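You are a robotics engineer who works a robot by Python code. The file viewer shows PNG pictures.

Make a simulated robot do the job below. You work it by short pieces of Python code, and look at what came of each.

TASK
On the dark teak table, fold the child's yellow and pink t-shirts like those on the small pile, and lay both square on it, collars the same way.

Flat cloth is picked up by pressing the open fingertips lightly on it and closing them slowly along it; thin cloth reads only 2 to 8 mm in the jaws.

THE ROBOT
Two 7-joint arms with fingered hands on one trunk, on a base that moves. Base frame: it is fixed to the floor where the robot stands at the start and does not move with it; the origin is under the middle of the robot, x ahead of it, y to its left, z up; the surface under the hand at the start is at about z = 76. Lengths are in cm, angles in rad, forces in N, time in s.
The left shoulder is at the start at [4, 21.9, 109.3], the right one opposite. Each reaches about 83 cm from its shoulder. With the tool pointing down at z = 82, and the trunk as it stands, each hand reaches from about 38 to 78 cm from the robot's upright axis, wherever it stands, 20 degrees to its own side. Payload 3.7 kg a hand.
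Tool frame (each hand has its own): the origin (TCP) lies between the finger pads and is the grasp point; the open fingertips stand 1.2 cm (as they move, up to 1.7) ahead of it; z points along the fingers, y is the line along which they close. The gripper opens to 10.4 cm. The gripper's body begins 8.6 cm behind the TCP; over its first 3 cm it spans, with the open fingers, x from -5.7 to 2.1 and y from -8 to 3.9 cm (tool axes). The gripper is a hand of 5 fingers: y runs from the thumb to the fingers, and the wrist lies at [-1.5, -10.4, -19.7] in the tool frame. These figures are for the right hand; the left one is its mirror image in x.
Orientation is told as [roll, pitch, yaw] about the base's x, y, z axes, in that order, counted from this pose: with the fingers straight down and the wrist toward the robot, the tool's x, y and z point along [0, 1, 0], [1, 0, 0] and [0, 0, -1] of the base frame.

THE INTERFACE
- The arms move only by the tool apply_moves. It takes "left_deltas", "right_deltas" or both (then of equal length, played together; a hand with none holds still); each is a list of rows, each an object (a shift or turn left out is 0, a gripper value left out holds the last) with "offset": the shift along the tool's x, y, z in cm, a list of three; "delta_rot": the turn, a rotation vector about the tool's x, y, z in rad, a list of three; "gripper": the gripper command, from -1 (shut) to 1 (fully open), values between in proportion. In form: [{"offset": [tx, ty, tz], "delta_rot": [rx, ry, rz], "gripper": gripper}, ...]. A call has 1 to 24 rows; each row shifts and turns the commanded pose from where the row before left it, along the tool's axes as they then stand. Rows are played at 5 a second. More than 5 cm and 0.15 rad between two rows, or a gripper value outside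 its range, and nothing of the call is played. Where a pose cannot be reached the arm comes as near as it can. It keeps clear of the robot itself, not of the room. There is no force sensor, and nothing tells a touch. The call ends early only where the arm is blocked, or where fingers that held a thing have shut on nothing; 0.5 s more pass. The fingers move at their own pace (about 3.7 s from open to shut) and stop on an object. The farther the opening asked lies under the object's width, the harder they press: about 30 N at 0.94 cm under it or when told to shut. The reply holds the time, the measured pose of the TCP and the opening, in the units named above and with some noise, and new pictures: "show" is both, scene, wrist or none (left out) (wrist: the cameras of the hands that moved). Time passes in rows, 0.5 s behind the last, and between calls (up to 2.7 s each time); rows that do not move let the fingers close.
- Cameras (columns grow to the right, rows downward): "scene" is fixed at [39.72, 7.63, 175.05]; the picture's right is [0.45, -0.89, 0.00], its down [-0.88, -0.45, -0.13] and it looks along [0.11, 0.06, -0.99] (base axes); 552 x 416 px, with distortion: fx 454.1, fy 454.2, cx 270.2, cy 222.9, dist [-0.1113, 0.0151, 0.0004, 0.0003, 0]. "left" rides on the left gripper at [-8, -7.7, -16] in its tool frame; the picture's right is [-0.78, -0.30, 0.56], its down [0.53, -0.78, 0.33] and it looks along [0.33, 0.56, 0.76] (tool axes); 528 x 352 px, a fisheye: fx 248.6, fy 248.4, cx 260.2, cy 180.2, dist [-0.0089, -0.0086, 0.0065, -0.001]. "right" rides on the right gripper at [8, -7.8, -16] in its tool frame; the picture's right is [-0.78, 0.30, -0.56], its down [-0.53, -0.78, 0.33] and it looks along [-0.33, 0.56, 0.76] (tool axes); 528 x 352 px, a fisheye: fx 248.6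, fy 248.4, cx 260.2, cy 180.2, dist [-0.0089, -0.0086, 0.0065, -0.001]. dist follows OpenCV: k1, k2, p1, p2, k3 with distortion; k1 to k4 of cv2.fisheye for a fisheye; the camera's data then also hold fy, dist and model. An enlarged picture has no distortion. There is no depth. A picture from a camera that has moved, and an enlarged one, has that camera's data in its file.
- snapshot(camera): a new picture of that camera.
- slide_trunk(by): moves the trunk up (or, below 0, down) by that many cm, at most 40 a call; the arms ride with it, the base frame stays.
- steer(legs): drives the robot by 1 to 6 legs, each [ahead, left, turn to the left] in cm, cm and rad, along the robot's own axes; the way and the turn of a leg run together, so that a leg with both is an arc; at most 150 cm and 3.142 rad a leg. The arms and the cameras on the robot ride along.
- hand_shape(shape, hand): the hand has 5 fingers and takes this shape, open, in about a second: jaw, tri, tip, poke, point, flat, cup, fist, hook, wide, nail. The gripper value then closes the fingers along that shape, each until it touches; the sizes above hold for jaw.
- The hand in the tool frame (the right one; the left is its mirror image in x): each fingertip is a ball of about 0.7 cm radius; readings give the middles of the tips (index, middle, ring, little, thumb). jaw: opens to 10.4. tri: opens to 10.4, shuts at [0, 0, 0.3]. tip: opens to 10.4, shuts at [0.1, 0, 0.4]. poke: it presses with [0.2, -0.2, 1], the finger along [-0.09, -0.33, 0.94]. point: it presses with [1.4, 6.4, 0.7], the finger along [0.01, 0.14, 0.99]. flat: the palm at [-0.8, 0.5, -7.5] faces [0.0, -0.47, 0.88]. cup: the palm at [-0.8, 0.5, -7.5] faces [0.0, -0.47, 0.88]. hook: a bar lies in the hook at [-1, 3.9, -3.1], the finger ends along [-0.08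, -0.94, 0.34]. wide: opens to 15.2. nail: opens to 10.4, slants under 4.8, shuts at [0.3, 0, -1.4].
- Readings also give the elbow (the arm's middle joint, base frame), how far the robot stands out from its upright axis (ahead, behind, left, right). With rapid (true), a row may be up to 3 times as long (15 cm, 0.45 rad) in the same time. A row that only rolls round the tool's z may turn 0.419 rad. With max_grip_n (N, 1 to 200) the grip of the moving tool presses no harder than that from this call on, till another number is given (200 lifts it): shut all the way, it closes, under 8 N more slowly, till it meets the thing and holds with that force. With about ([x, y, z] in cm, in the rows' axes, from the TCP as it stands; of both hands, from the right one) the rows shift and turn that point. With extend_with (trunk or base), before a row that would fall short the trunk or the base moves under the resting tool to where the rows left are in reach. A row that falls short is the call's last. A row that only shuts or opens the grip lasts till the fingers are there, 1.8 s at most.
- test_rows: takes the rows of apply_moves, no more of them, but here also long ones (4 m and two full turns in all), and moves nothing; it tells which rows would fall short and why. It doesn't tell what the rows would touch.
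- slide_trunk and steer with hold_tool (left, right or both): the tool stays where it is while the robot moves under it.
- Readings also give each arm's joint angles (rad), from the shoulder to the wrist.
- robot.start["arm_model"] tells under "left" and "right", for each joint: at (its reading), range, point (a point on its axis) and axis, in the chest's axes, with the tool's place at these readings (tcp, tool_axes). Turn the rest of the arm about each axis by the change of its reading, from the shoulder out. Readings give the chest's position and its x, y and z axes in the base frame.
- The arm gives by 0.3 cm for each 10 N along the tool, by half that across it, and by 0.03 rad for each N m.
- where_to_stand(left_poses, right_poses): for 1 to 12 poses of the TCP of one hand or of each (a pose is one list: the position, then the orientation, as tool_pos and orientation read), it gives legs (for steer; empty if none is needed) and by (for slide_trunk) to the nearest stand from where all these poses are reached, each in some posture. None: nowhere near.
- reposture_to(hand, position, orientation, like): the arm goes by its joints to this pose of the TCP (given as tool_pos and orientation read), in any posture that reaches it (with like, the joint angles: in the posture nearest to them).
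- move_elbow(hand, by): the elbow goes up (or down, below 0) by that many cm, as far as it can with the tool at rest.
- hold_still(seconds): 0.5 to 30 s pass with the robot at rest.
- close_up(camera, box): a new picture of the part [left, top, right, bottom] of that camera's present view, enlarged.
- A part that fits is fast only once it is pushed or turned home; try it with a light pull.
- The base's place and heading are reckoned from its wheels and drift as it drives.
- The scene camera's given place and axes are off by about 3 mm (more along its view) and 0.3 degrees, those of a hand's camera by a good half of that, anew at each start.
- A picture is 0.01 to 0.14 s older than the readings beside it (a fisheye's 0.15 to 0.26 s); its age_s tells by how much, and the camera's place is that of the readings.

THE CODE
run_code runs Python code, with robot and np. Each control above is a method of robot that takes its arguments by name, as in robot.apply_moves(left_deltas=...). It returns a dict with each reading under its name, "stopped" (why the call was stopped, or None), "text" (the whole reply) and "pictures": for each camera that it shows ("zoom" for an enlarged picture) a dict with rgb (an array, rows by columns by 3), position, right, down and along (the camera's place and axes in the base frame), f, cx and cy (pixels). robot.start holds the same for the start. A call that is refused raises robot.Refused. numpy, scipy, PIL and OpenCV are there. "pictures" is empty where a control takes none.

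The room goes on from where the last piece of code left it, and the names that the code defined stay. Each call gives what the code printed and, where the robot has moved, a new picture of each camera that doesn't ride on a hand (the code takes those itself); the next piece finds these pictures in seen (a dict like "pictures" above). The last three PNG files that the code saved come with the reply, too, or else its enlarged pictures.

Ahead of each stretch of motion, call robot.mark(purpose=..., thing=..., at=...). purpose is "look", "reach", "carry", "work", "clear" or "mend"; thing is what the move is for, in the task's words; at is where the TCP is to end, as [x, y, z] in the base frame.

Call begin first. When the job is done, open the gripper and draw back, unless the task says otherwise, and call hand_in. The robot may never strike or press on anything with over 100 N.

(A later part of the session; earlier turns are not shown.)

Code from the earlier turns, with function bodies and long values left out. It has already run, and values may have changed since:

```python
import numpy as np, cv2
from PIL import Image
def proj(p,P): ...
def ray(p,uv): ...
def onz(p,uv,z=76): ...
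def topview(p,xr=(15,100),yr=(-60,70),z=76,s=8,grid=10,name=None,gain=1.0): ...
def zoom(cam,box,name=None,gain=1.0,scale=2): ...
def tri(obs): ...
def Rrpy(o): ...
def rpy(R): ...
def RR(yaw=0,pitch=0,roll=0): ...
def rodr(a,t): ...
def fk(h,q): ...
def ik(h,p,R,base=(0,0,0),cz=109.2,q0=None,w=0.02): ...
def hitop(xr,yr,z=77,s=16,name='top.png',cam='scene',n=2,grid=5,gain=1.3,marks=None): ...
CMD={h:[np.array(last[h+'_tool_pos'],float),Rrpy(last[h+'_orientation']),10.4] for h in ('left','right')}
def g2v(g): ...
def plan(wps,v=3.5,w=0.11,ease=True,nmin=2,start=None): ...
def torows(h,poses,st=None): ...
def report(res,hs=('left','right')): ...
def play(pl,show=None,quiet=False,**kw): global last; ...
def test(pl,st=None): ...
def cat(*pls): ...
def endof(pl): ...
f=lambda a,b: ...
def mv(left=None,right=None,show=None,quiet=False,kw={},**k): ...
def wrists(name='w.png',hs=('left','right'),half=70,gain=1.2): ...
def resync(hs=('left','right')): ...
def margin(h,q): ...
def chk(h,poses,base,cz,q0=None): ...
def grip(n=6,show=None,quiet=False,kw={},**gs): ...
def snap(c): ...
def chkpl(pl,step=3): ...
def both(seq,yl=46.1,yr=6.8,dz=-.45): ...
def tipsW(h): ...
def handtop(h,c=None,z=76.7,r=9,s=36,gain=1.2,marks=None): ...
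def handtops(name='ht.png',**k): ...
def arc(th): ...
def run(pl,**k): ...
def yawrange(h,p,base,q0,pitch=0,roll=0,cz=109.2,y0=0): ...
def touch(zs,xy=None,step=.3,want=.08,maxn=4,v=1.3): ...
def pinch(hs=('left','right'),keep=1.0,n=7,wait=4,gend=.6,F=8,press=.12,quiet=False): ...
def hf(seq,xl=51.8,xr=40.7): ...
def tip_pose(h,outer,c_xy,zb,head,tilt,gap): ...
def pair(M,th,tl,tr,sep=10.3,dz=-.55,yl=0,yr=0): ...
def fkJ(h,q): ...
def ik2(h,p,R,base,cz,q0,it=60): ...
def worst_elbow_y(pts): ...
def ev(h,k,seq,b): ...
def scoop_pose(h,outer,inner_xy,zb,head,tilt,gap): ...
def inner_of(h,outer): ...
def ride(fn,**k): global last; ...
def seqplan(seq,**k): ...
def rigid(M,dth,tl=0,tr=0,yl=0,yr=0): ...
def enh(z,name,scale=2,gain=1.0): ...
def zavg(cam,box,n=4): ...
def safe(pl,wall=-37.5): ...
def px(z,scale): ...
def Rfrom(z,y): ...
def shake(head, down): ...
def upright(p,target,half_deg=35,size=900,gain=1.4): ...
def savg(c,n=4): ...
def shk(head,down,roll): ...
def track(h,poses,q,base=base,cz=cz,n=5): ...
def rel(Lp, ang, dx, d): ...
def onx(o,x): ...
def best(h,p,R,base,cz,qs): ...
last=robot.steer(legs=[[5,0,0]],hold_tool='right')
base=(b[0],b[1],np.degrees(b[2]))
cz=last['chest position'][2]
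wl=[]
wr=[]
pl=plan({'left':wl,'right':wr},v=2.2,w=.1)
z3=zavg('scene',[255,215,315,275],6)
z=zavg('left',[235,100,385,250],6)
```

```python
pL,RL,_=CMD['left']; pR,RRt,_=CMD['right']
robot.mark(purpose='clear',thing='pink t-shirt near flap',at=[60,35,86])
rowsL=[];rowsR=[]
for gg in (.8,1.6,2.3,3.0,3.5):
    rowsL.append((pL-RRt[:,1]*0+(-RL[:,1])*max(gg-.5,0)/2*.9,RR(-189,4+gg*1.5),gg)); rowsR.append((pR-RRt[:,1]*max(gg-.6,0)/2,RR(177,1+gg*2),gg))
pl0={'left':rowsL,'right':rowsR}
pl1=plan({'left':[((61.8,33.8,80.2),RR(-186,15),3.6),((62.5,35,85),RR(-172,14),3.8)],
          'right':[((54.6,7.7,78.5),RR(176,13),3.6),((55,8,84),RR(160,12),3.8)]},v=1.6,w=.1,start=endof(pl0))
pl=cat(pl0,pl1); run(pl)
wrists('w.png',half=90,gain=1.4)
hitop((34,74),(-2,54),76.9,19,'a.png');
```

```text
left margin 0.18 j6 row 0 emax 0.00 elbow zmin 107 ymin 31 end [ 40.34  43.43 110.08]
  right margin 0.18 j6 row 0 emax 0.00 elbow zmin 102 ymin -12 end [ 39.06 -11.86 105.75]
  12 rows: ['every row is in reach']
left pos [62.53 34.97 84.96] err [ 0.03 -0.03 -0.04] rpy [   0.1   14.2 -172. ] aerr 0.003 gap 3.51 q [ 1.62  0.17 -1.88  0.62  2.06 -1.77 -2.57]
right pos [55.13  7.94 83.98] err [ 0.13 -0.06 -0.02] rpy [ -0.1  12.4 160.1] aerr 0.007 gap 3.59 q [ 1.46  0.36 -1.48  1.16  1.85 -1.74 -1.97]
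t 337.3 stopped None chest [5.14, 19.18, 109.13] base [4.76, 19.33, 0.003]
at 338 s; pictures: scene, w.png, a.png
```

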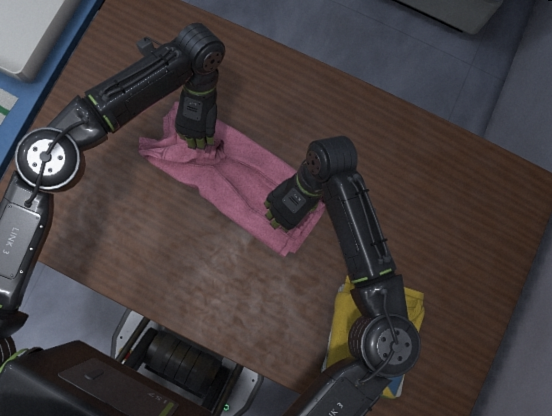

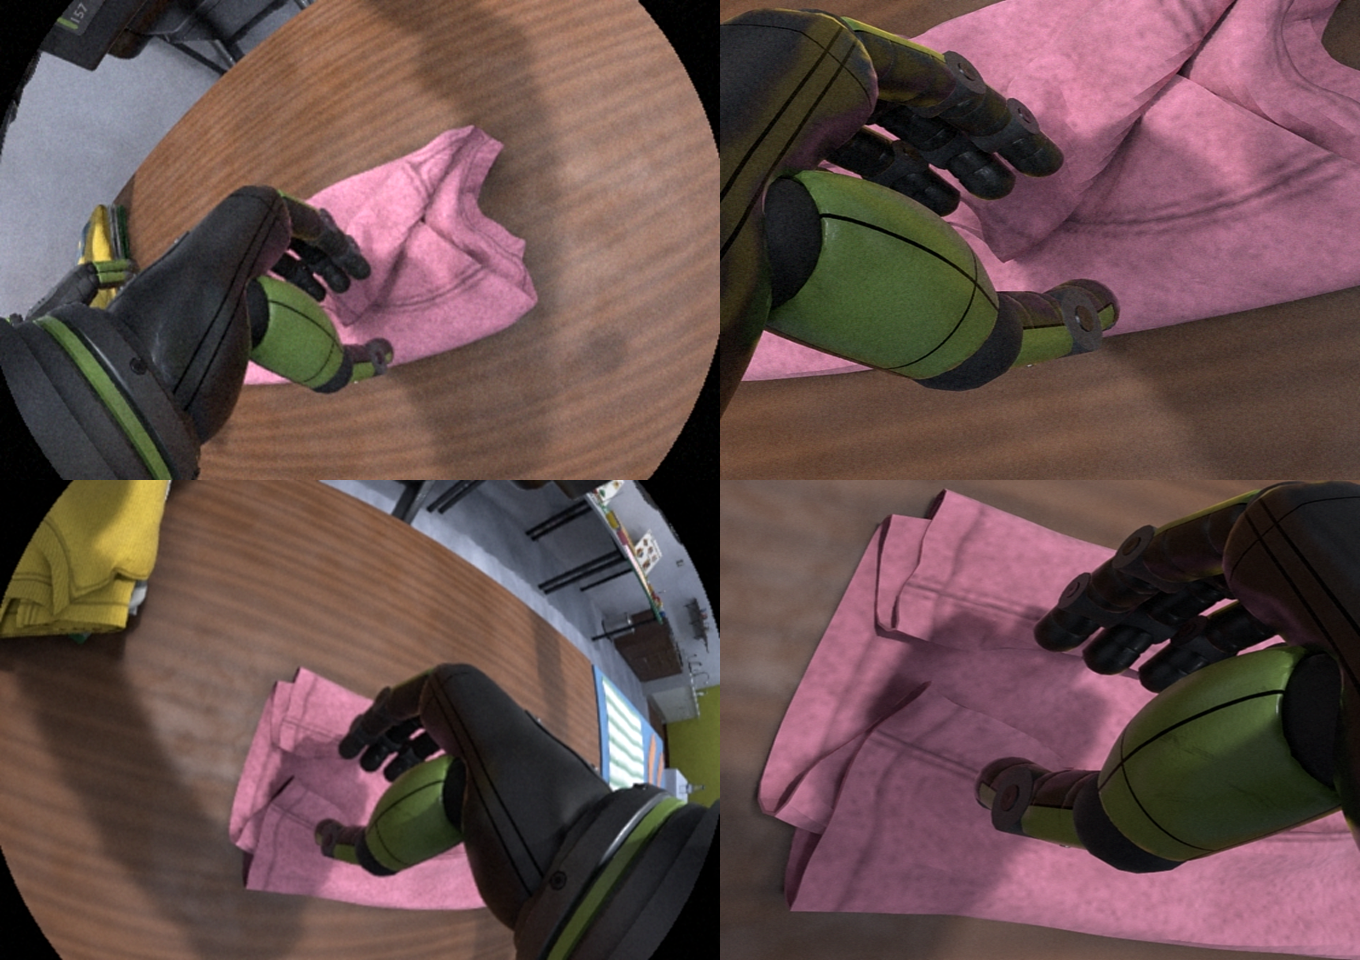

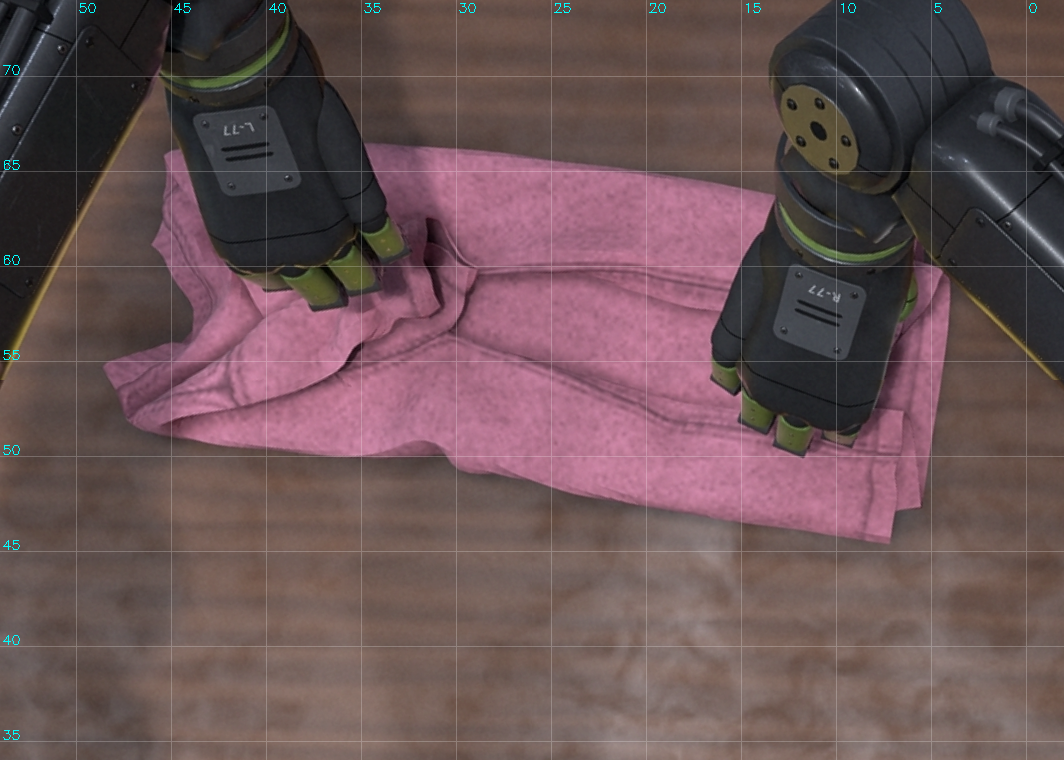

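```python
ql=np.array(last['left_joint angles']); qr=np.array(last['right_joint angles'])
track('left',[(CMD['left'][0],CMD['left'][1]),((64.5,42,85),RR(-120,0)),((64.7,43,78),RR(-97,-8)),((62.6,23,94),RR(-97,0)),((60.6,4,79.5),RR(-97,-5))],ql,base,cz)
for yaw in (83,75):
  track('right',[(CMD['right'][0],CMD['right'][1]),((53,28,88),RR(110,0)),((52.8,45,85),RR(yaw,5)),((52.8,45,77.3),RR(yaw,8)),((50.8,25,93.5),RR(yaw,0)),((48.7,6.5,79),RR(yaw,0))],qr,base,cz)
```

```text
left [64. 42. 85.] e2.0 m0.19/j6 elbow [ 39.  49. 108.] q [ 1.57  0.3  -1.97  0.35  2.53 -1.72 -2.07]
   left [65. 43. 78.] e1.9 m0.32/j4 elbow [ 38.  52. 103.] q [ 1.38  0.4  -1.73  0.35  2.51 -1.5  -1.87]
   left [63. 23. 94.] e0.0 m0.37/j5 elbow [ 39.  47. 114.] q [ 1.74  0.25 -1.81  0.83  2.43 -1.29 -1.23]
   left [61.  4. 80.] e0.2 m0.06/j2 elbow [ 37.  29. 104.] q [ 1.39 -0.34 -1.78  0.19  2.42 -1.15 -1.39]
   right [53 28 88] e0.0 m0.33/j6 elbow [ 40.  -5. 106.] q [ 1.46  0.13 -1.43  1.13  1.95 -1.26 -0.99]
   right [53. 45. 85.] e1.8 m0.02/j2 elbow [ 37.  11. 107.] q [ 1.49 -0.38 -1.57  0.64  1.75 -1.02 -0.47]
   right [53. 45. 77.] e8.4 m0.02/j2 elbow [ 37.  11. 102.] q [ 1.33 -0.38 -1.57  0.45  1.65 -0.99 -0.58]
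   right [51. 25. 94.] e0.0 m0.15/j2 elbow [ 39. -12. 109.] q [ 1.57  0.36 -1.44  1.58  1.73 -1.07 -0.26]
   right [49.  6. 79.] e0.0 m0.72/j4 elbow [ 30. -26. 103.] q [ 1.26  0.88 -1.5   1.78  1.74 -0.92 -0.69]
   right [53 28 88] e0.0 m0.33/j6 elbow [ 40.  -5. 106.] q [ 1.46  0.13 -1.43  1.13  1.95 -1.26 -0.99]
   right [53. 45. 85.] e0.0 m0.03/j2 elbow [ 37.  11. 107.] q [ 1.52 -0.37 -1.63  0.74  1.69 -0.96 -0.23]
   right [53. 45. 77.] e6.0 m0.02/j2 elbow [ 37.  11. 102.] q [ 1.33 -0.38 -1.57  0.54  1.53 -0.96 -0.34]
   right [51. 25. 94.] e0.0 m0.17/j2 elbow [ 39. -13. 109.] q [ 1.57  0.38 -1.44  1.64  1.61 -1.06 -0.05]
   right [49.  6. 79.] e0.0 m0.66/j4 elbow [ 29. -26. 103.] q [ 1.26  0.91 -1.5   1.85  1.62 -0.86 -0.48]
at 338 s; pictures: none, as the robot has not moved
```

```python
def lean(R,lam): return rodr([0,1,0],np.radians(-lam))@R   # top of the hand toward the robot
qR=np.array([1.33,-0.2,-1.57,0.7,1.65,-0.99,-0.5]); qL=np.array([1.39,-0.1,-1.78,0.6,2.42,-1.15,-1.39]); qL2=np.array([1.38,0.4,-1.73,0.5,2.51,-1.5,-1.87])
for bx,by in [(4.8,19.3),(4.8,23),(8,19.3),(8,22),(10,22)]:
    for lam in (0,8,15):
        s='base %.0f %.0f lean %2d '%(bx,by,lam)
        for h,p,R,q in [('right',(52.8,45,77.3),RR(80,6),qR),('left',(64.7,43,77.8),RR(-97,-8),qL2),('left',(60.6,4,79.5),RR(-90,0),qL)]:
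            q,e,pts,_=ik2(h,p,lean(R,lam),(bx,by,0),109.1,q); m=margin(h,q)
            s+='| %s e%.1f m%.2f/j%d q4 %.2f '%(h[0],e,m[0],m[1],q[3])
        print(s)
print(lean(RR(90,0),10)[:,2])
```

```text
base 5 19 lean  0 | r e5.4 m0.02/j2 q4 0.53 | l e1.0 m0.02/j4 q4 0.05 | l e0.0 m0.15/j2 q4 0.44 
base 5 19 lean  8 | r e0.0 m0.02/j2 q4 0.77 | l e0.0 m0.37/j5 q4 0.55 | l e0.0 m0.28/j2 q4 0.78 
base 5 19 lean 15 | r e0.0 m0.07/j2 q4 0.92 | l e0.0 m0.39/j5 q4 0.80 | l e0.0 m0.31/j2 q4 0.96 
base 5 23 lean  0 | r e0.0 m0.12/j2 q4 0.80 | l e0.2 m0.10/j4 q4 0.13 | l e7.1 m0.02/j4 q4 0.05 
base 5 23 lean  8 | r e0.0 m0.18/j2 q4 0.99 | l e0.0 m0.38/j5 q4 0.66 | l e0.0 m0.13/j2 q4 0.56 
base 5 23 lean 15 | r e0.0 m0.21/j2 q4 1.11 | l e0.0 m0.41/j5 q4 0.88 | l e0.0 m0.22/j2 q4 0.79 
base 8 19 lean  0 | r e0.0 m0.03/j2 q4 0.79 | l e0.0 m0.36/j5 q4 0.63 | l e0.0 m0.29/j2 q4 0.81 
base 8 19 lean  8 | r e0.0 m0.08/j2 q4 0.97 | l e0.0 m0.40/j5 q4 0.89 | l e0.0 m0.33/j2 q4 1.02 
base 8 19 lean 15 | r e0.0 m0.11/j2 q4 1.09 | l e0.0 m0.43/j5 q4 1.06 | l e0.0 m0.34/j2 q4 1.16 
base 8 22 lean  0 | r e0.0 m0.15/j2 q4 0.96 | l e0.0 m0.37/j5 q4 0.70 | l e0.0 m0.20/j2 q4 0.67 
base 8 22 lean  8 | r e0.0 m0.18/j2 q4 1.11 | l e0.0 m0.41/j5 q4 0.94 | l e0.0 m0.27/j2 q4 0.91 
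base 8 22 lean 15 | r e0.0 m0.20/j2 q4 1.22 | l e0.0 m0.45/j5 q4 1.10 | l e0.0 m0.30/j2 q4 1.06 
base 10 22 lean  0 | r e0.0 m0.17/j2 q4 1.07 | l e0.0 m0.39/j5 q4 0.89 | l e0.0 m0.26/j2 q4 0.85 
base 10 22 lean  8 | r e0.0 m0.20/j2 q4 1.20 | l e0.0 m0.43/j5 q4 1.09 | l e0.0 m0.30/j2 q4 1.04 
base 10 22 lean 15 | r e0.0 m0.22/j2 q4 1.30 | l e0.0 m0.47/j5 q4 1.23 | l e0.0 m0.30/j2 q4 1.18 
[ 0.17  0.   -0.98]
at 338 s; pictures: none, as the robot has not moved
```

```python
robot.mark(purpose='reach',thing='pink t-shirt collar corners',at=[64.7,43,78])
ride(robot.steer,legs=[[3.6,3.2,0]])
b=last['robot x, y, heading']; base=(b[0],b[1],np.degrees(b[2])); cz=last['chest position'][2]
HL=lean(RR(-97,-7),4); HR=lean(RR(81,7),4)
pl=plan({'left':[((66.5,41,86),RR(-140,6),4.0),((65.2,43.5,85),HL,4.3)],'right':[((54,27,87.5),RR(118,8),4.0),((52.6,43.5,84.5),HR,4.3)]},v=3.2,w=.125)
print(safe(pl))
hitop((34,74),(-2,54),76.9,19,'a.png');
```

```text
left pos [66.04 38.17 84.87] err [0. 0. 0.] rpy [   0.1   13.9 -172. ] aerr 0.000 gap 3.51 q [ 1.62  0.17 -1.88  0.62  2.06 -1.77 -2.57]
right pos [58.56 11.12 83.93] err [0. 0. 0.] rpy [ -0.1  12.1 160.2] aerr 0.000 gap 3.59 q [ 1.46  0.36 -1.48  1.16  1.85 -1.75 -1.97]
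t 339.3 stopped None chest [8.69, 22.35, 109.13] base [8.26, 22.56, -0.006]
stands out [69.0, 38.0, 33.0, 39.0] elbows [43.91, 47.6, 110.19] [42.4, -9.12, 105.89]
  left margin 0.05 j4 row 8 emax 3.34 elbow zmin 106 ymin 38 end [ 43.42  50.23 106.2 ]
  right margin 0.24 j2 row 13 emax 0.00 elbow zmin 106 ymin -8 end [ 43.02   7.31 106.74]
  14 rows: ['every row is in reach']
False
at 339 s; pictures: scene, a.png
```

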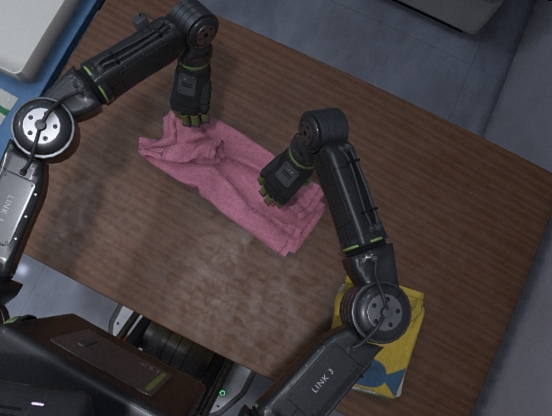

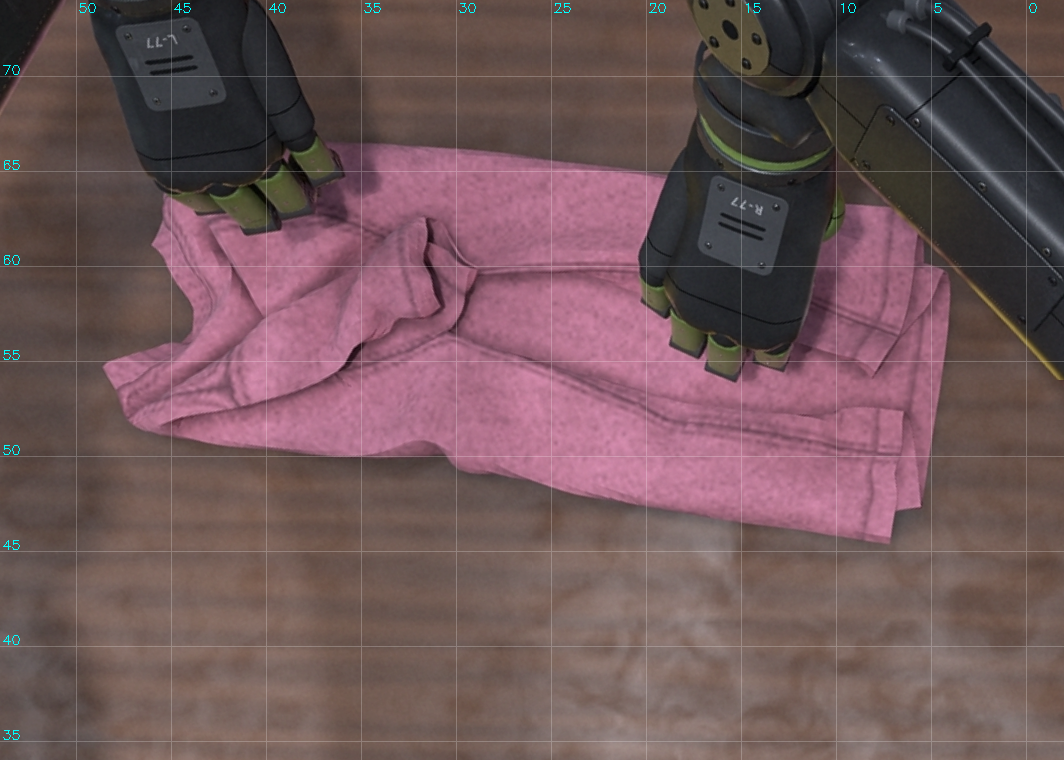

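```python
HL=lean(RR(-97,-6),6); HR=lean(RR(81,7),4)
pl=plan({'left':[((65,41,85),lean(RR(-138,5),9),4.0),((65,43.5,83.5),HL,4.3)],'right':[((54,27,87.5),RR(118,8),4.0),((53,43.5,84.5),HR,4.3)]},v=3.2,w=.125)
run(pl)
Image.fromarray(np.hstack([handtop('left',c=np.array([61,42]),z=77.0,r=9),handtop('right',c=np.array([54,43]),z=76.5,r=9)])).save('b.png')
wrists('w.png',half=90,gain=1.4)
```

```text
left margin 0.23 j6 row 0 emax 0.00 elbow zmin 108 ymin 38 end [ 38.1   62.82 107.66]
  right margin 0.24 j2 row 13 emax 0.00 elbow zmin 106 ymin -8 end [ 42.99   7.44 106.72]
  14 rows: ['every row is in reach']
left pos [64.96 43.47 83.48] err [-0.04 -0.03 -0.02] rpy [  6.   -5.4 -97.7] aerr 0.003 gap 4.08 q [ 1.51  0.7  -1.7   1.03  2.37 -1.23 -1.61]
right pos [52.91 43.47 84.47] err [-0.09 -0.03 -0.03] rpy [-4.   6.5 80.8] aerr 0.005 gap 4.1 q [ 1.5  -0.15 -1.6   1.2   1.47 -0.99 -0.07]
t 343.3 stopped None chest [8.57, 22.51, 109.24] base [8.25, 22.55, -0.006]
at 343 s; pictures: scene, _t.png, b.png, w.png
```

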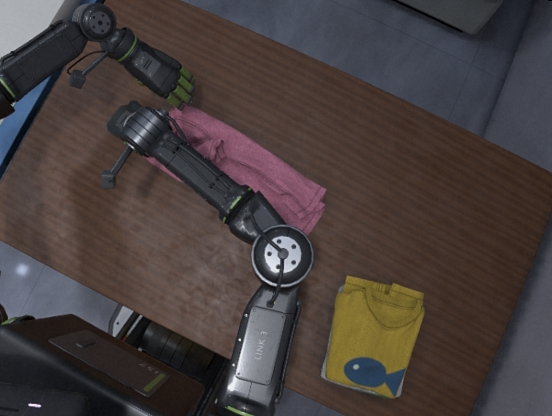

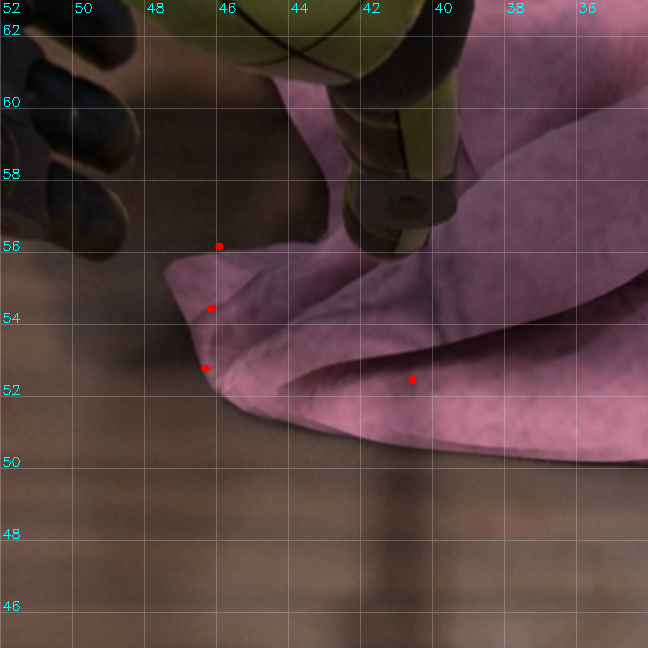

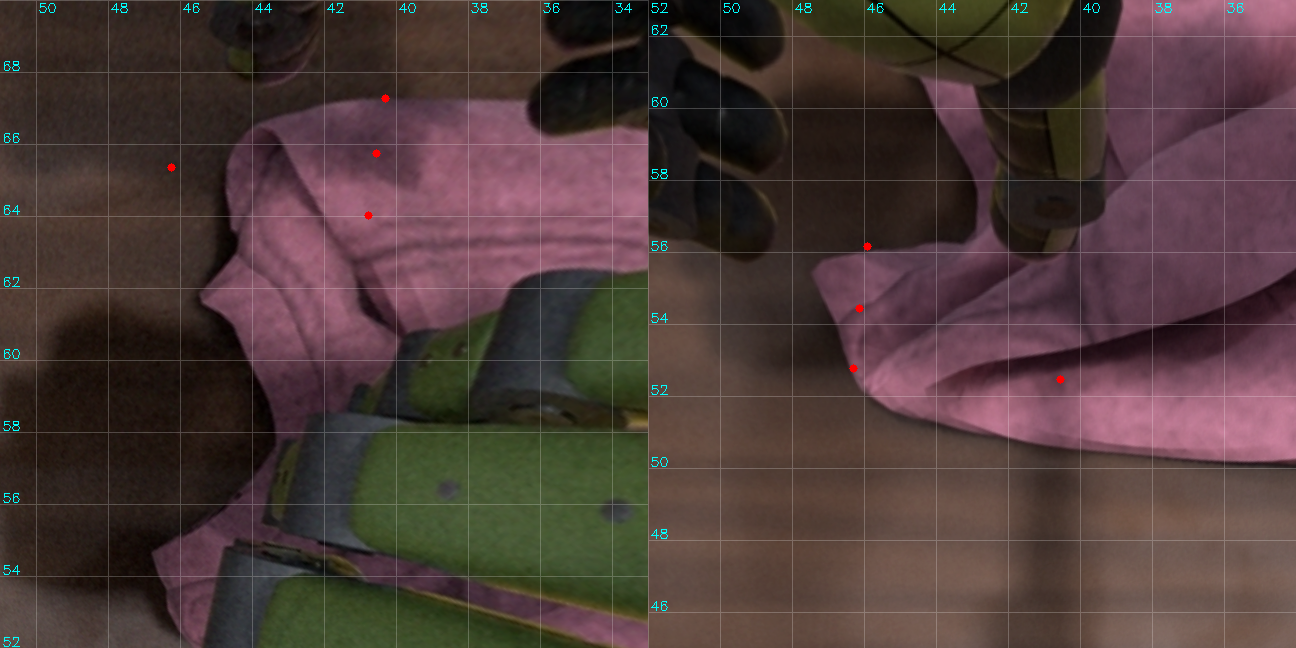

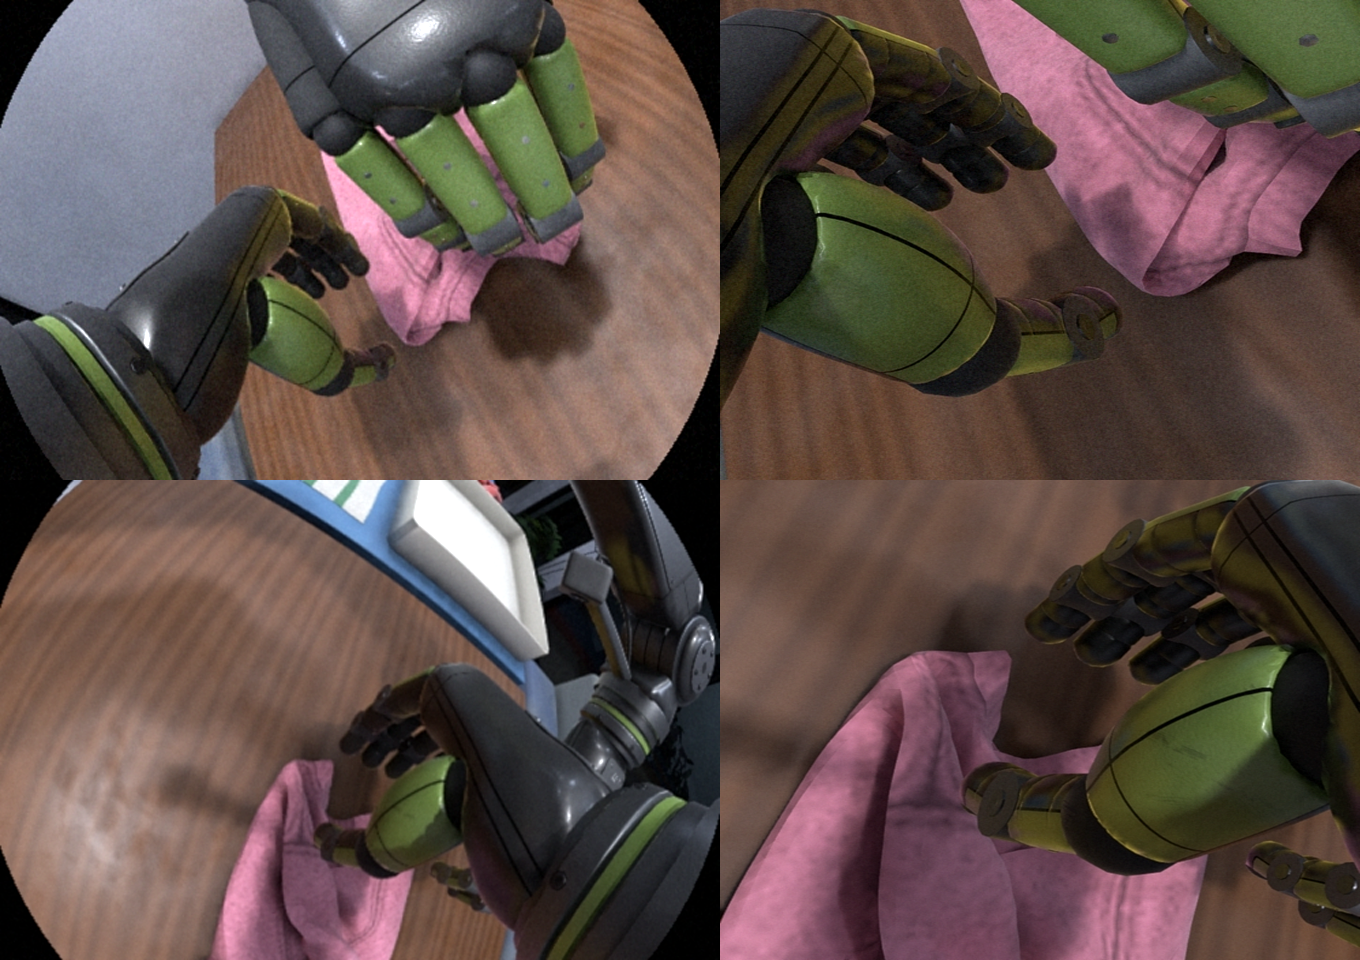

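```python
gp=4.3; HL=lean(RR(-97,-5),5); HR=lean(RR(81,6),3)
PL=np.array([65.0,46.35,77.35])-HL@np.array([0,-(gp/2+.72),.28])
PR=np.array([52.75,48.15,76.85])-HR@np.array([.6,gp/2+.72,.4])
print(PL,PR)
robot.mark(purpose='reach',thing='pink t-shirt collar corners',at=list(map(float,PL)))
pl=plan({'left':[(PL+[0,0,1.2],HL,gp)],'right':[(PR+[0,0,3.5],HR,gp)]},v=2.0)
for dl,dr in ((.5,2),(0,.8),(0,0)): pl['left'].append((PL+[0,0,dl],HL,gp)); pl['right'].append((PR+[0,0,dr],HR,gp))
run(pl)
print(tipsW('left'),tipsW('right'))
wrists('w.png',half=60,gain=1.7)
```

```text
[64.61 43.54 77.85] [52.87 45.28 77.55]
  left margin 0.49 j5 row 0 emax 0.00 elbow zmin 105 ymin 55 end [ 38.39  61.83 104.65]
  right margin 0.16 j2 row 5 emax 0.00 elbow zmin 103 ymin 8 end [ 41.74   9.65 102.57]
  6 rows: ['every row is in reach']
left pos [64.57 43.45 77.87] err [-0.04 -0.09  0.02] rpy [  5.1  -4.6 -97.2] aerr 0.005 gap 4.08 q [ 1.42  0.66 -1.72  0.98  2.37 -1.17 -1.67]
right pos [52.79 45.22 77.52] err [-0.08 -0.06 -0.03] rpy [-3.1  5.8 80.9] aerr 0.006 gap 4.1 q [ 1.33 -0.22 -1.61  1.07  1.38 -0.92 -0.14]
t 345.1 stopped None chest [8.58, 22.52, 109.11] base [8.26, 22.55, -0.006]
[[63.64 40.73 77.56]
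 [65.36 40.52 77.75]
 [66.9  40.28 78.33]
 [68.35 40.   79.61]
 [64.94 46.22 77.41]] [[52.63 48.06 76.7 ]
 [54.3  47.88 76.83]
 [56.03 47.65 77.41]
 [57.42 47.75 78.63]
 [52.34 42.29 77.57]]
at 345 s; pictures: scene, w.png
```

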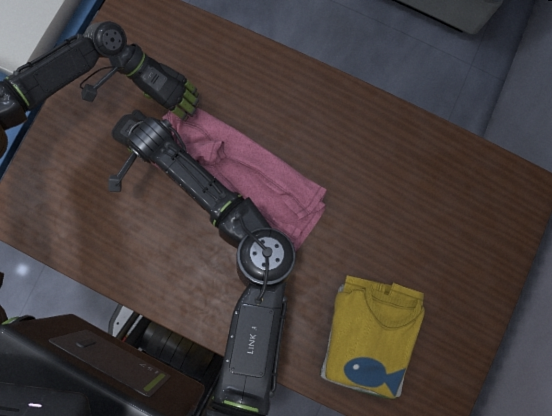

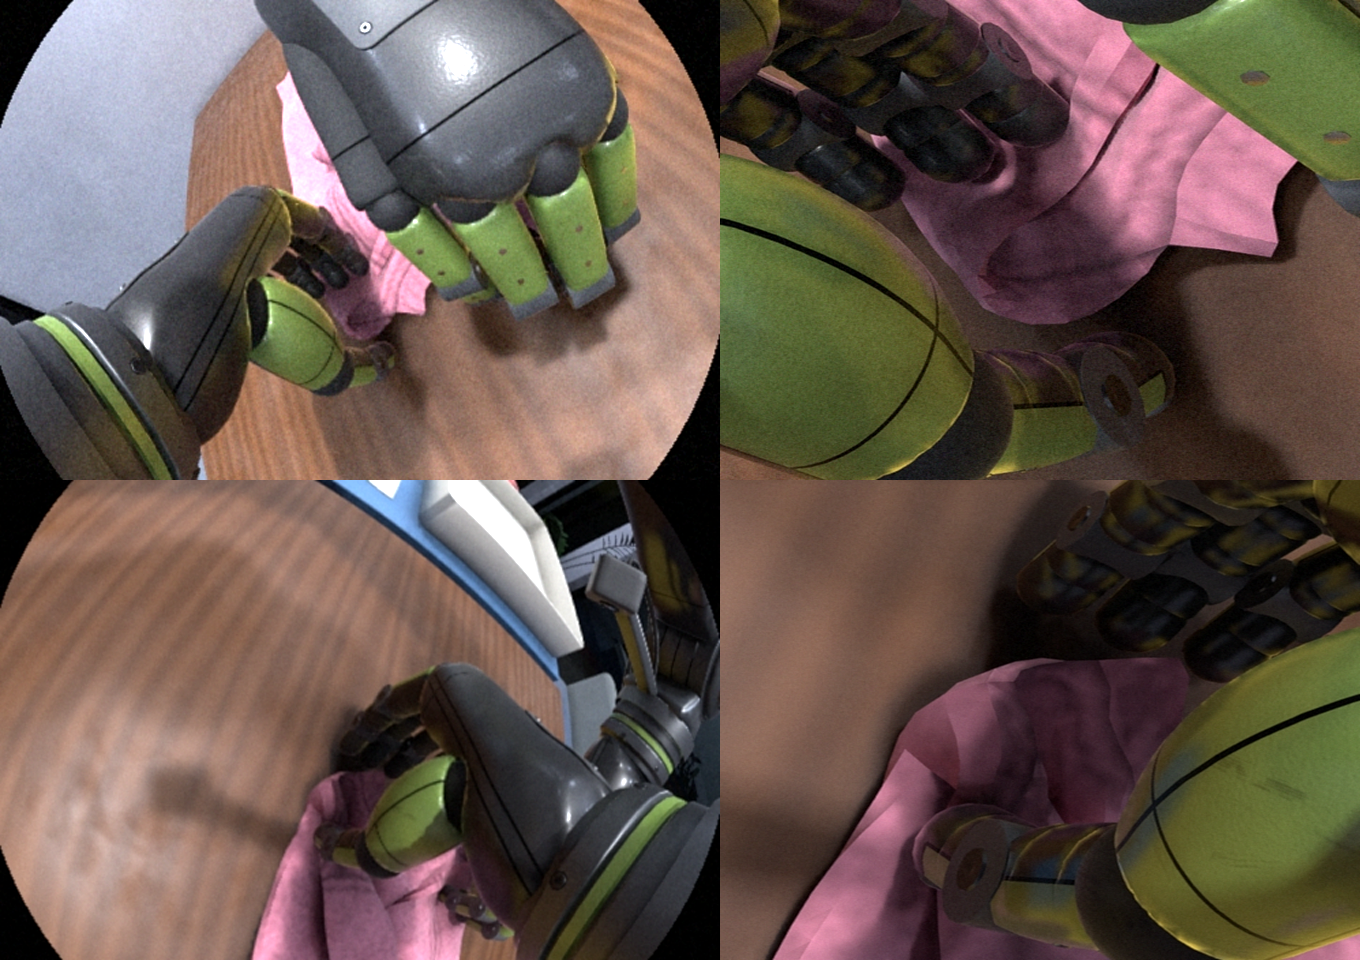

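```python
touch({'left':77.55,'right':77.35},maxn=2,want=.07,step=.25)
tl=tipsW('left'); tr=tipsW('right'); print(tl[[0,4]],tr[[0,4]])
zl=tl[4][2]-.1; zr_=tr[0][2]-.08
inL=(tl[0]*.62+tl[1]*.38); inR=tr[4]
rowsL=[];rowsR=[]; n=10
for u_ in np.linspace(0,1,n+1)[1:]:
    g_=4.2*(1-u_); ge=max(g_,.7)
    R=lean(RR(-97,-5-5*u_),5); p=inL-R@np.array([0,ge/2+.72,.35]); p[2]=zl-(R@np.array([0,-(ge/2+.72),.28-.1*u_]))[2]; p[:2]-=R[:2,1]*.5*u_; rowsL.append((p,R,g_))
    R=lean(RR(81,6+7*u_),3); p=inR-R@np.array([0,-(ge/2+.72),.28]); p[2]=zr_-(R@np.array([.6,ge/2+.72,.4-.08*u_]))[2]; p[:2]+=R[:2,1]*.5*u_; rowsR.append((p,R,g_))
print(rowsL[0][0],CMD['left'][0],rowsR[0][0],CMD['right'][0],rowsL[-1][0],rowsR[-1][0])
pl={'left':rowsL+[rowsL[-1]]*4,'right':rowsR+[rowsR[-1]]*4}
run(pl,max_grip_n=9)
print(last['left_fingertips'],last['right_fingertips'])
wrists('w.png',half=50,gain=1.7)
```

```text
left margin 0.49 j5 row 1 emax 0.00 elbow zmin 105 ymin 55 end [ 38.43  61.79 104.54]
  right margin 0.17 j2 row 1 emax 0.00 elbow zmin 102 ymin 10 end [ 41.56   9.61 101.58]
  2 rows: ['every row is in reach']
{'left': (77.55, 0.16), 'right': (77.35, 0.02)}
{'left': (77.55, 0.16), 'right': (77.1, 0.09)}
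left pos [64.54 43.51 77.71] err [-0.07 -0.03  0.16] rpy [  5.1  -4.5 -97.2] aerr 0.005 gap 4.26 q [ 1.41  0.66 -1.72  0.97  2.37 -1.17 -1.67]
right pos [52.86 45.28 77.19] err [-0.01  0.    0.09] rpy [-3.2  5.8 80.9] aerr 0.007 gap 4.1 q [ 1.33 -0.22 -1.62  1.05  1.38 -0.91 -0.15]
t 346.6 stopped None chest [8.55, 22.5, 109.11] base [8.26, 22.55, -0.006]
[[63.65 40.84 77.58]
 [64.91 46.28 77.25]] [[52.7  48.03 76.34]
 [52.41 42.35 77.24]]
[64.6  43.4  77.64] [64.61 43.54 77.55] [52.83 45.   76.96] [52.87 45.28 77.1 ] [64.48 42.34 77.5 ] [52.66 43.93 76.84]
  left margin 0.42 j5 row 10 emax 0.00 elbow zmin 103 ymin 55 end [ 38.46  61.43 103.48]
  right margin 0.12 j2 row 10 emax 0.00 elbow zmin 101 ymin 10 end [ 41.26  11.04 102.33]
  14 rows: ['every row is in reach']
left pos [64.45 42.26 77.58] err [-0.03 -0.08  0.08] rpy [  5.   -9.3 -97.6] aerr 0.005 gap 1.29 q [ 1.38  0.64 -1.71  0.93  2.46 -1.19 -1.74]
right pos [52.58 43.95 77.01] err [-0.08  0.02  0.17] rpy [-3.1 12.6 80.4] aerr 0.002 gap 1.03 q [ 1.35 -0.27 -1.63  0.99  1.4  -1.02 -0.15]
t 349.8 stopped None chest [8.48, 22.52, 109.19] base [8.25, 22.55, -0.006]
[[-0.62, 1.21, 0.33], [1.12, 1.23, 0.3], [2.7, 0.96, -0.01], [4.31, 1.07, -1.19], [-0.23, -0.54, 0.14]] [[0.61, 0.98, 0.33], [-1.1, 1.12, 0.28], [-2.68, 0.63, -0.05], [-4.29, 0.83, -1.24], [0.0, -0.7, 0.06]]
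at 351 s; pictures: scene, w.png
```

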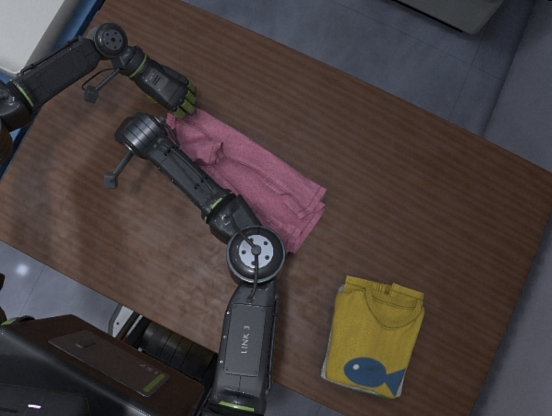

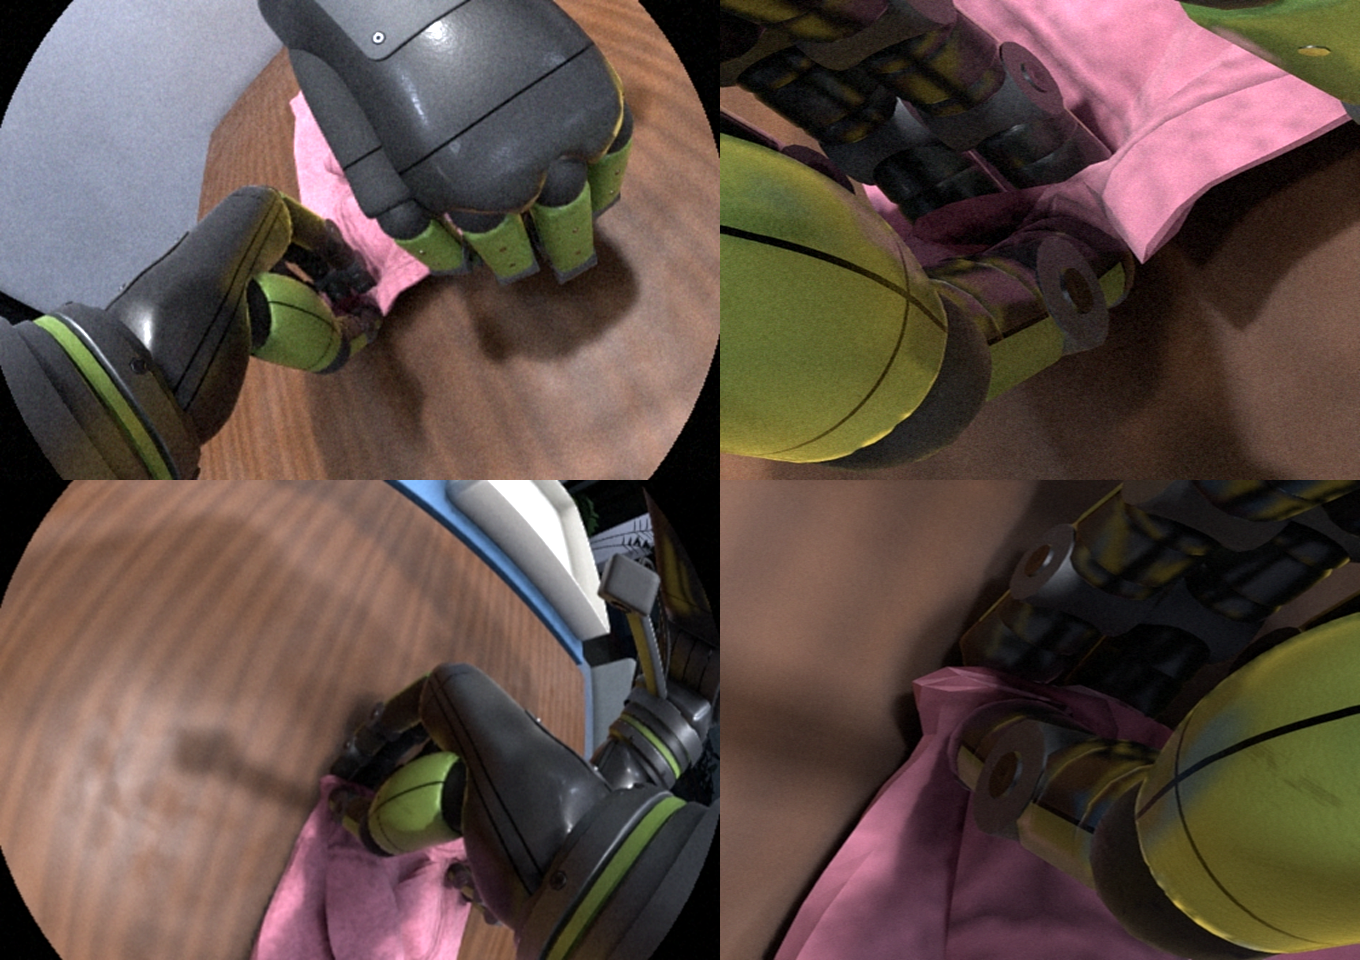

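```python
L0=np.array([64.45,42.3,77.55]); R0_=np.array([52.6,43.95,76.95])
L1=np.array([61.0,4.6,79.8]); R1=np.array([48.2,6.5,79.3])
def arcpt(ang,H=17.6):
    a=np.radians(ang); f=(1-np.cos(a))/2; out=[]
    for A_,B_ in ((L0,L1),(R0_,R1)):
        p=A_+(B_-A_)*f; p[2]=A_[2]+(B_[2]-A_[2])*f**3+H*np.sin(a)*(1-.03*f); out.append(p)
    w_=min(1,ang/45)*.35*(1-f); out[0][0]+=w_; out[1][0]-=w_
    return out
def orient(ang):
    f=ang/180
    return lean(RR(-97+4*f,-10+8*f),5+2*f), lean(RR(81+3*f,13-30*f),3)
angs=(12,30,52)
pl=plan({'left':[(arcpt(a)[0],orient(a)[0],0) for a in angs],'right':[(arcpt(a)[1],orient(a)[1],0) for a in angs]},v=2.3,w=.1)
angs2=(75,100,125,148,166)
pl2=plan({'left':[(arcpt(a)[0],orient(a)[0],0) for a in angs2],'right':[(arcpt(a)[1],orient(a)[1],0) for a in angs2]},v=2.5,w=.1,start=endof(pl))
print([ (a,arcpt(a)[0].round(1),arcpt(a)[1].round(1)) for a in angs+angs2])
assert safe(cat(pl,pl2))
robot.mark(purpose='work',thing='pink t-shirt: fold it in half',at=list(map(float,L1)))
play(pl)
print(last['left_fingertips'],last['right_fingertips'])
wrists('w.png',half=90,gain=1.5)
```

```text
[(12, array([64.5, 41.9, 81.2]), array([52.5, 43.5, 80.6])), (30, array([64.4, 39.8, 86.3]), array([52.1, 41.4, 85.7])), (52, array([64.1, 35.1, 91.4]), array([51.5, 36.8, 90.8])), (75, array([63.4, 28.3, 94.5]), array([50.7, 30.1, 93.9])), (100, array([62.6, 20.2, 95. ]), array([49.9, 22. , 94.5])), (125, array([61.8, 12.6, 92.7]), array([49.1, 14.5, 92.2])), (148, array([61.3,  7.5, 88.4]), array([48.5,  9.3, 87.9])), (166, array([61.1,  5.2, 83.8]), array([48.3,  7.1, 83.3]))]
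  left margin 0.31 j2 row 25 emax 0.00 elbow zmin 104 ymin 16 end [ 43.74  39.31 109.66]
  right margin 0.13 j2 row 0 emax 0.00 elbow zmin 102 ymin -28 end [ 25.32 -27.51 101.79]
  26 rows: ['every row is in reach']
left pos [64.02 35.01 91.42] err [-0.05 -0.05  0.06] rpy [  5.8  -7.3 -96.8] aerr 0.006 gap 0.97 q [ 1.67  0.64 -1.72  1.2   2.39 -1.15 -1.34]
right pos [51.39 36.75 90.84] err [-0.08 -0.    0.08] rpy [-3.1  3.9 81.9] aerr 0.005 gap 1.01 q [ 1.54  0.1  -1.46  1.53  1.49 -1.1  -0.02]
t 356.7 stopped None chest [8.57, 22.42, 109.02] base [8.25, 22.55, -0.006]
[[-0.62, 1.21, 0.33], [1.12, 1.19, 0.3], [2.7, 0.64, -0.05], [4.24, 0.93, -1.19], [-0.07, -0.53, 0.1]] [[0.61, 0.98, 0.33], [-1.1, 0.96, 0.31], [-2.68, 0.63, -0.05], [-4.29, 0.83, -1.24], [0.08, -0.63, 0.1]]
at 357 s; pictures: scene, w.png
```

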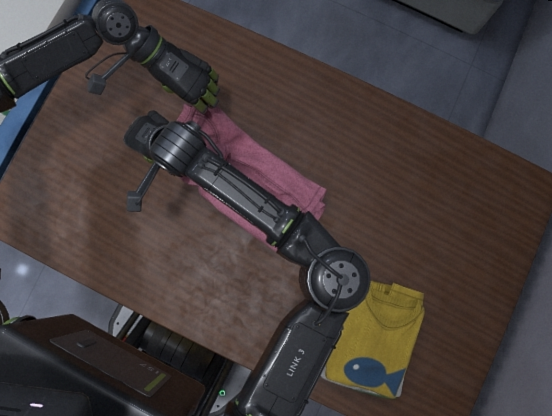

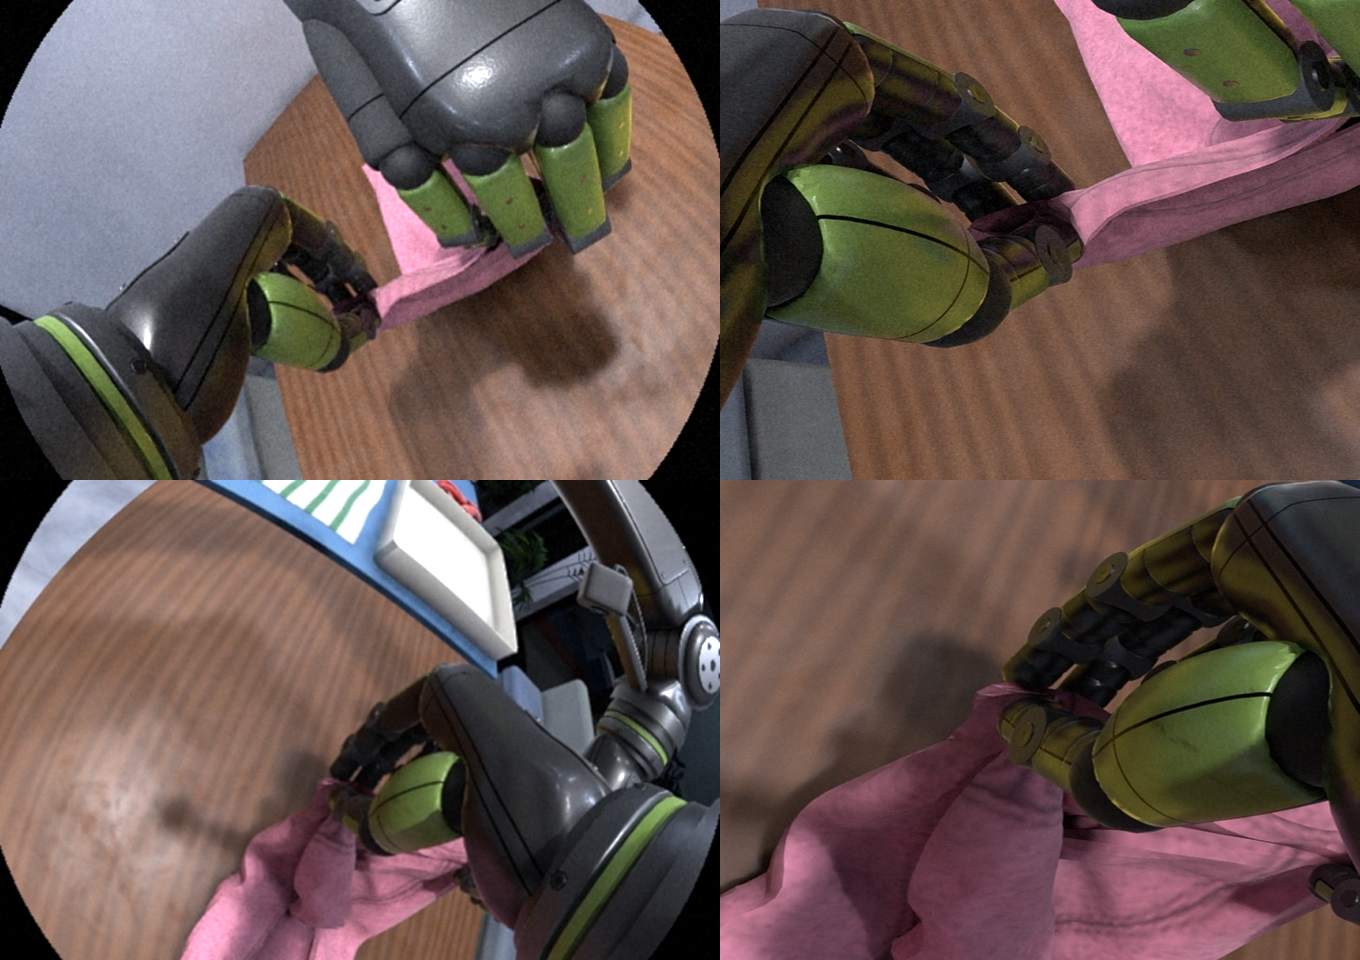

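```python
robot.mark(purpose='work',thing='pink t-shirt: fold it in half',at=list(map(float,L1)))
run(pl2)
print(last['left_fingertips'],last['right_fingertips'])
wrists('w.png',half=100,gain=1.4)
hitop((36,72),(-6,36),77.5,24,'a.png');
```

```text
left margin 0.31 j2 row 16 emax 0.00 elbow zmin 109 ymin 16 end [ 43.75  39.36 109.5 ]
  right margin 0.49 j4 row 11 emax 0.00 elbow zmin 102 ymin -28 end [ 25.35 -27.54 101.79]
  17 rows: ['every row is in reach']
left pos [61.04  5.08 83.82] err [-0.02 -0.08 -0.01] rpy [  7.   -2.2 -93.6] aerr 0.003 gap 0.89 q [ 1.54 -0.07 -1.76  0.95  2.06 -0.81 -0.85]
right pos [48.18  6.98 83.31] err [-0.08 -0.08 -0.02] rpy [ -3.2 -14.8  84.7] aerr 0.004 gap 1.01 q [ 1.04  1.14 -1.24  1.98  1.98 -0.82 -0.97]
t 361.9 stopped None chest [8.5, 22.1, 109.18] base [8.25, 22.55, -0.006]
[[-0.62, 1.21, 0.33], [1.02, 1.0, 0.4], [2.7, 0.64, -0.05], [4.28, 0.84, -1.2], [-0.03, -0.6, 0.1]] [[0.61, 0.98, 0.33], [-1.1, 0.96, 0.31], [-2.68, 0.63, -0.05], [-4.29, 0.83, -1.24], [0.08, -0.63, 0.1]]
at 362 s; pictures: scene, w.png, a.png
```

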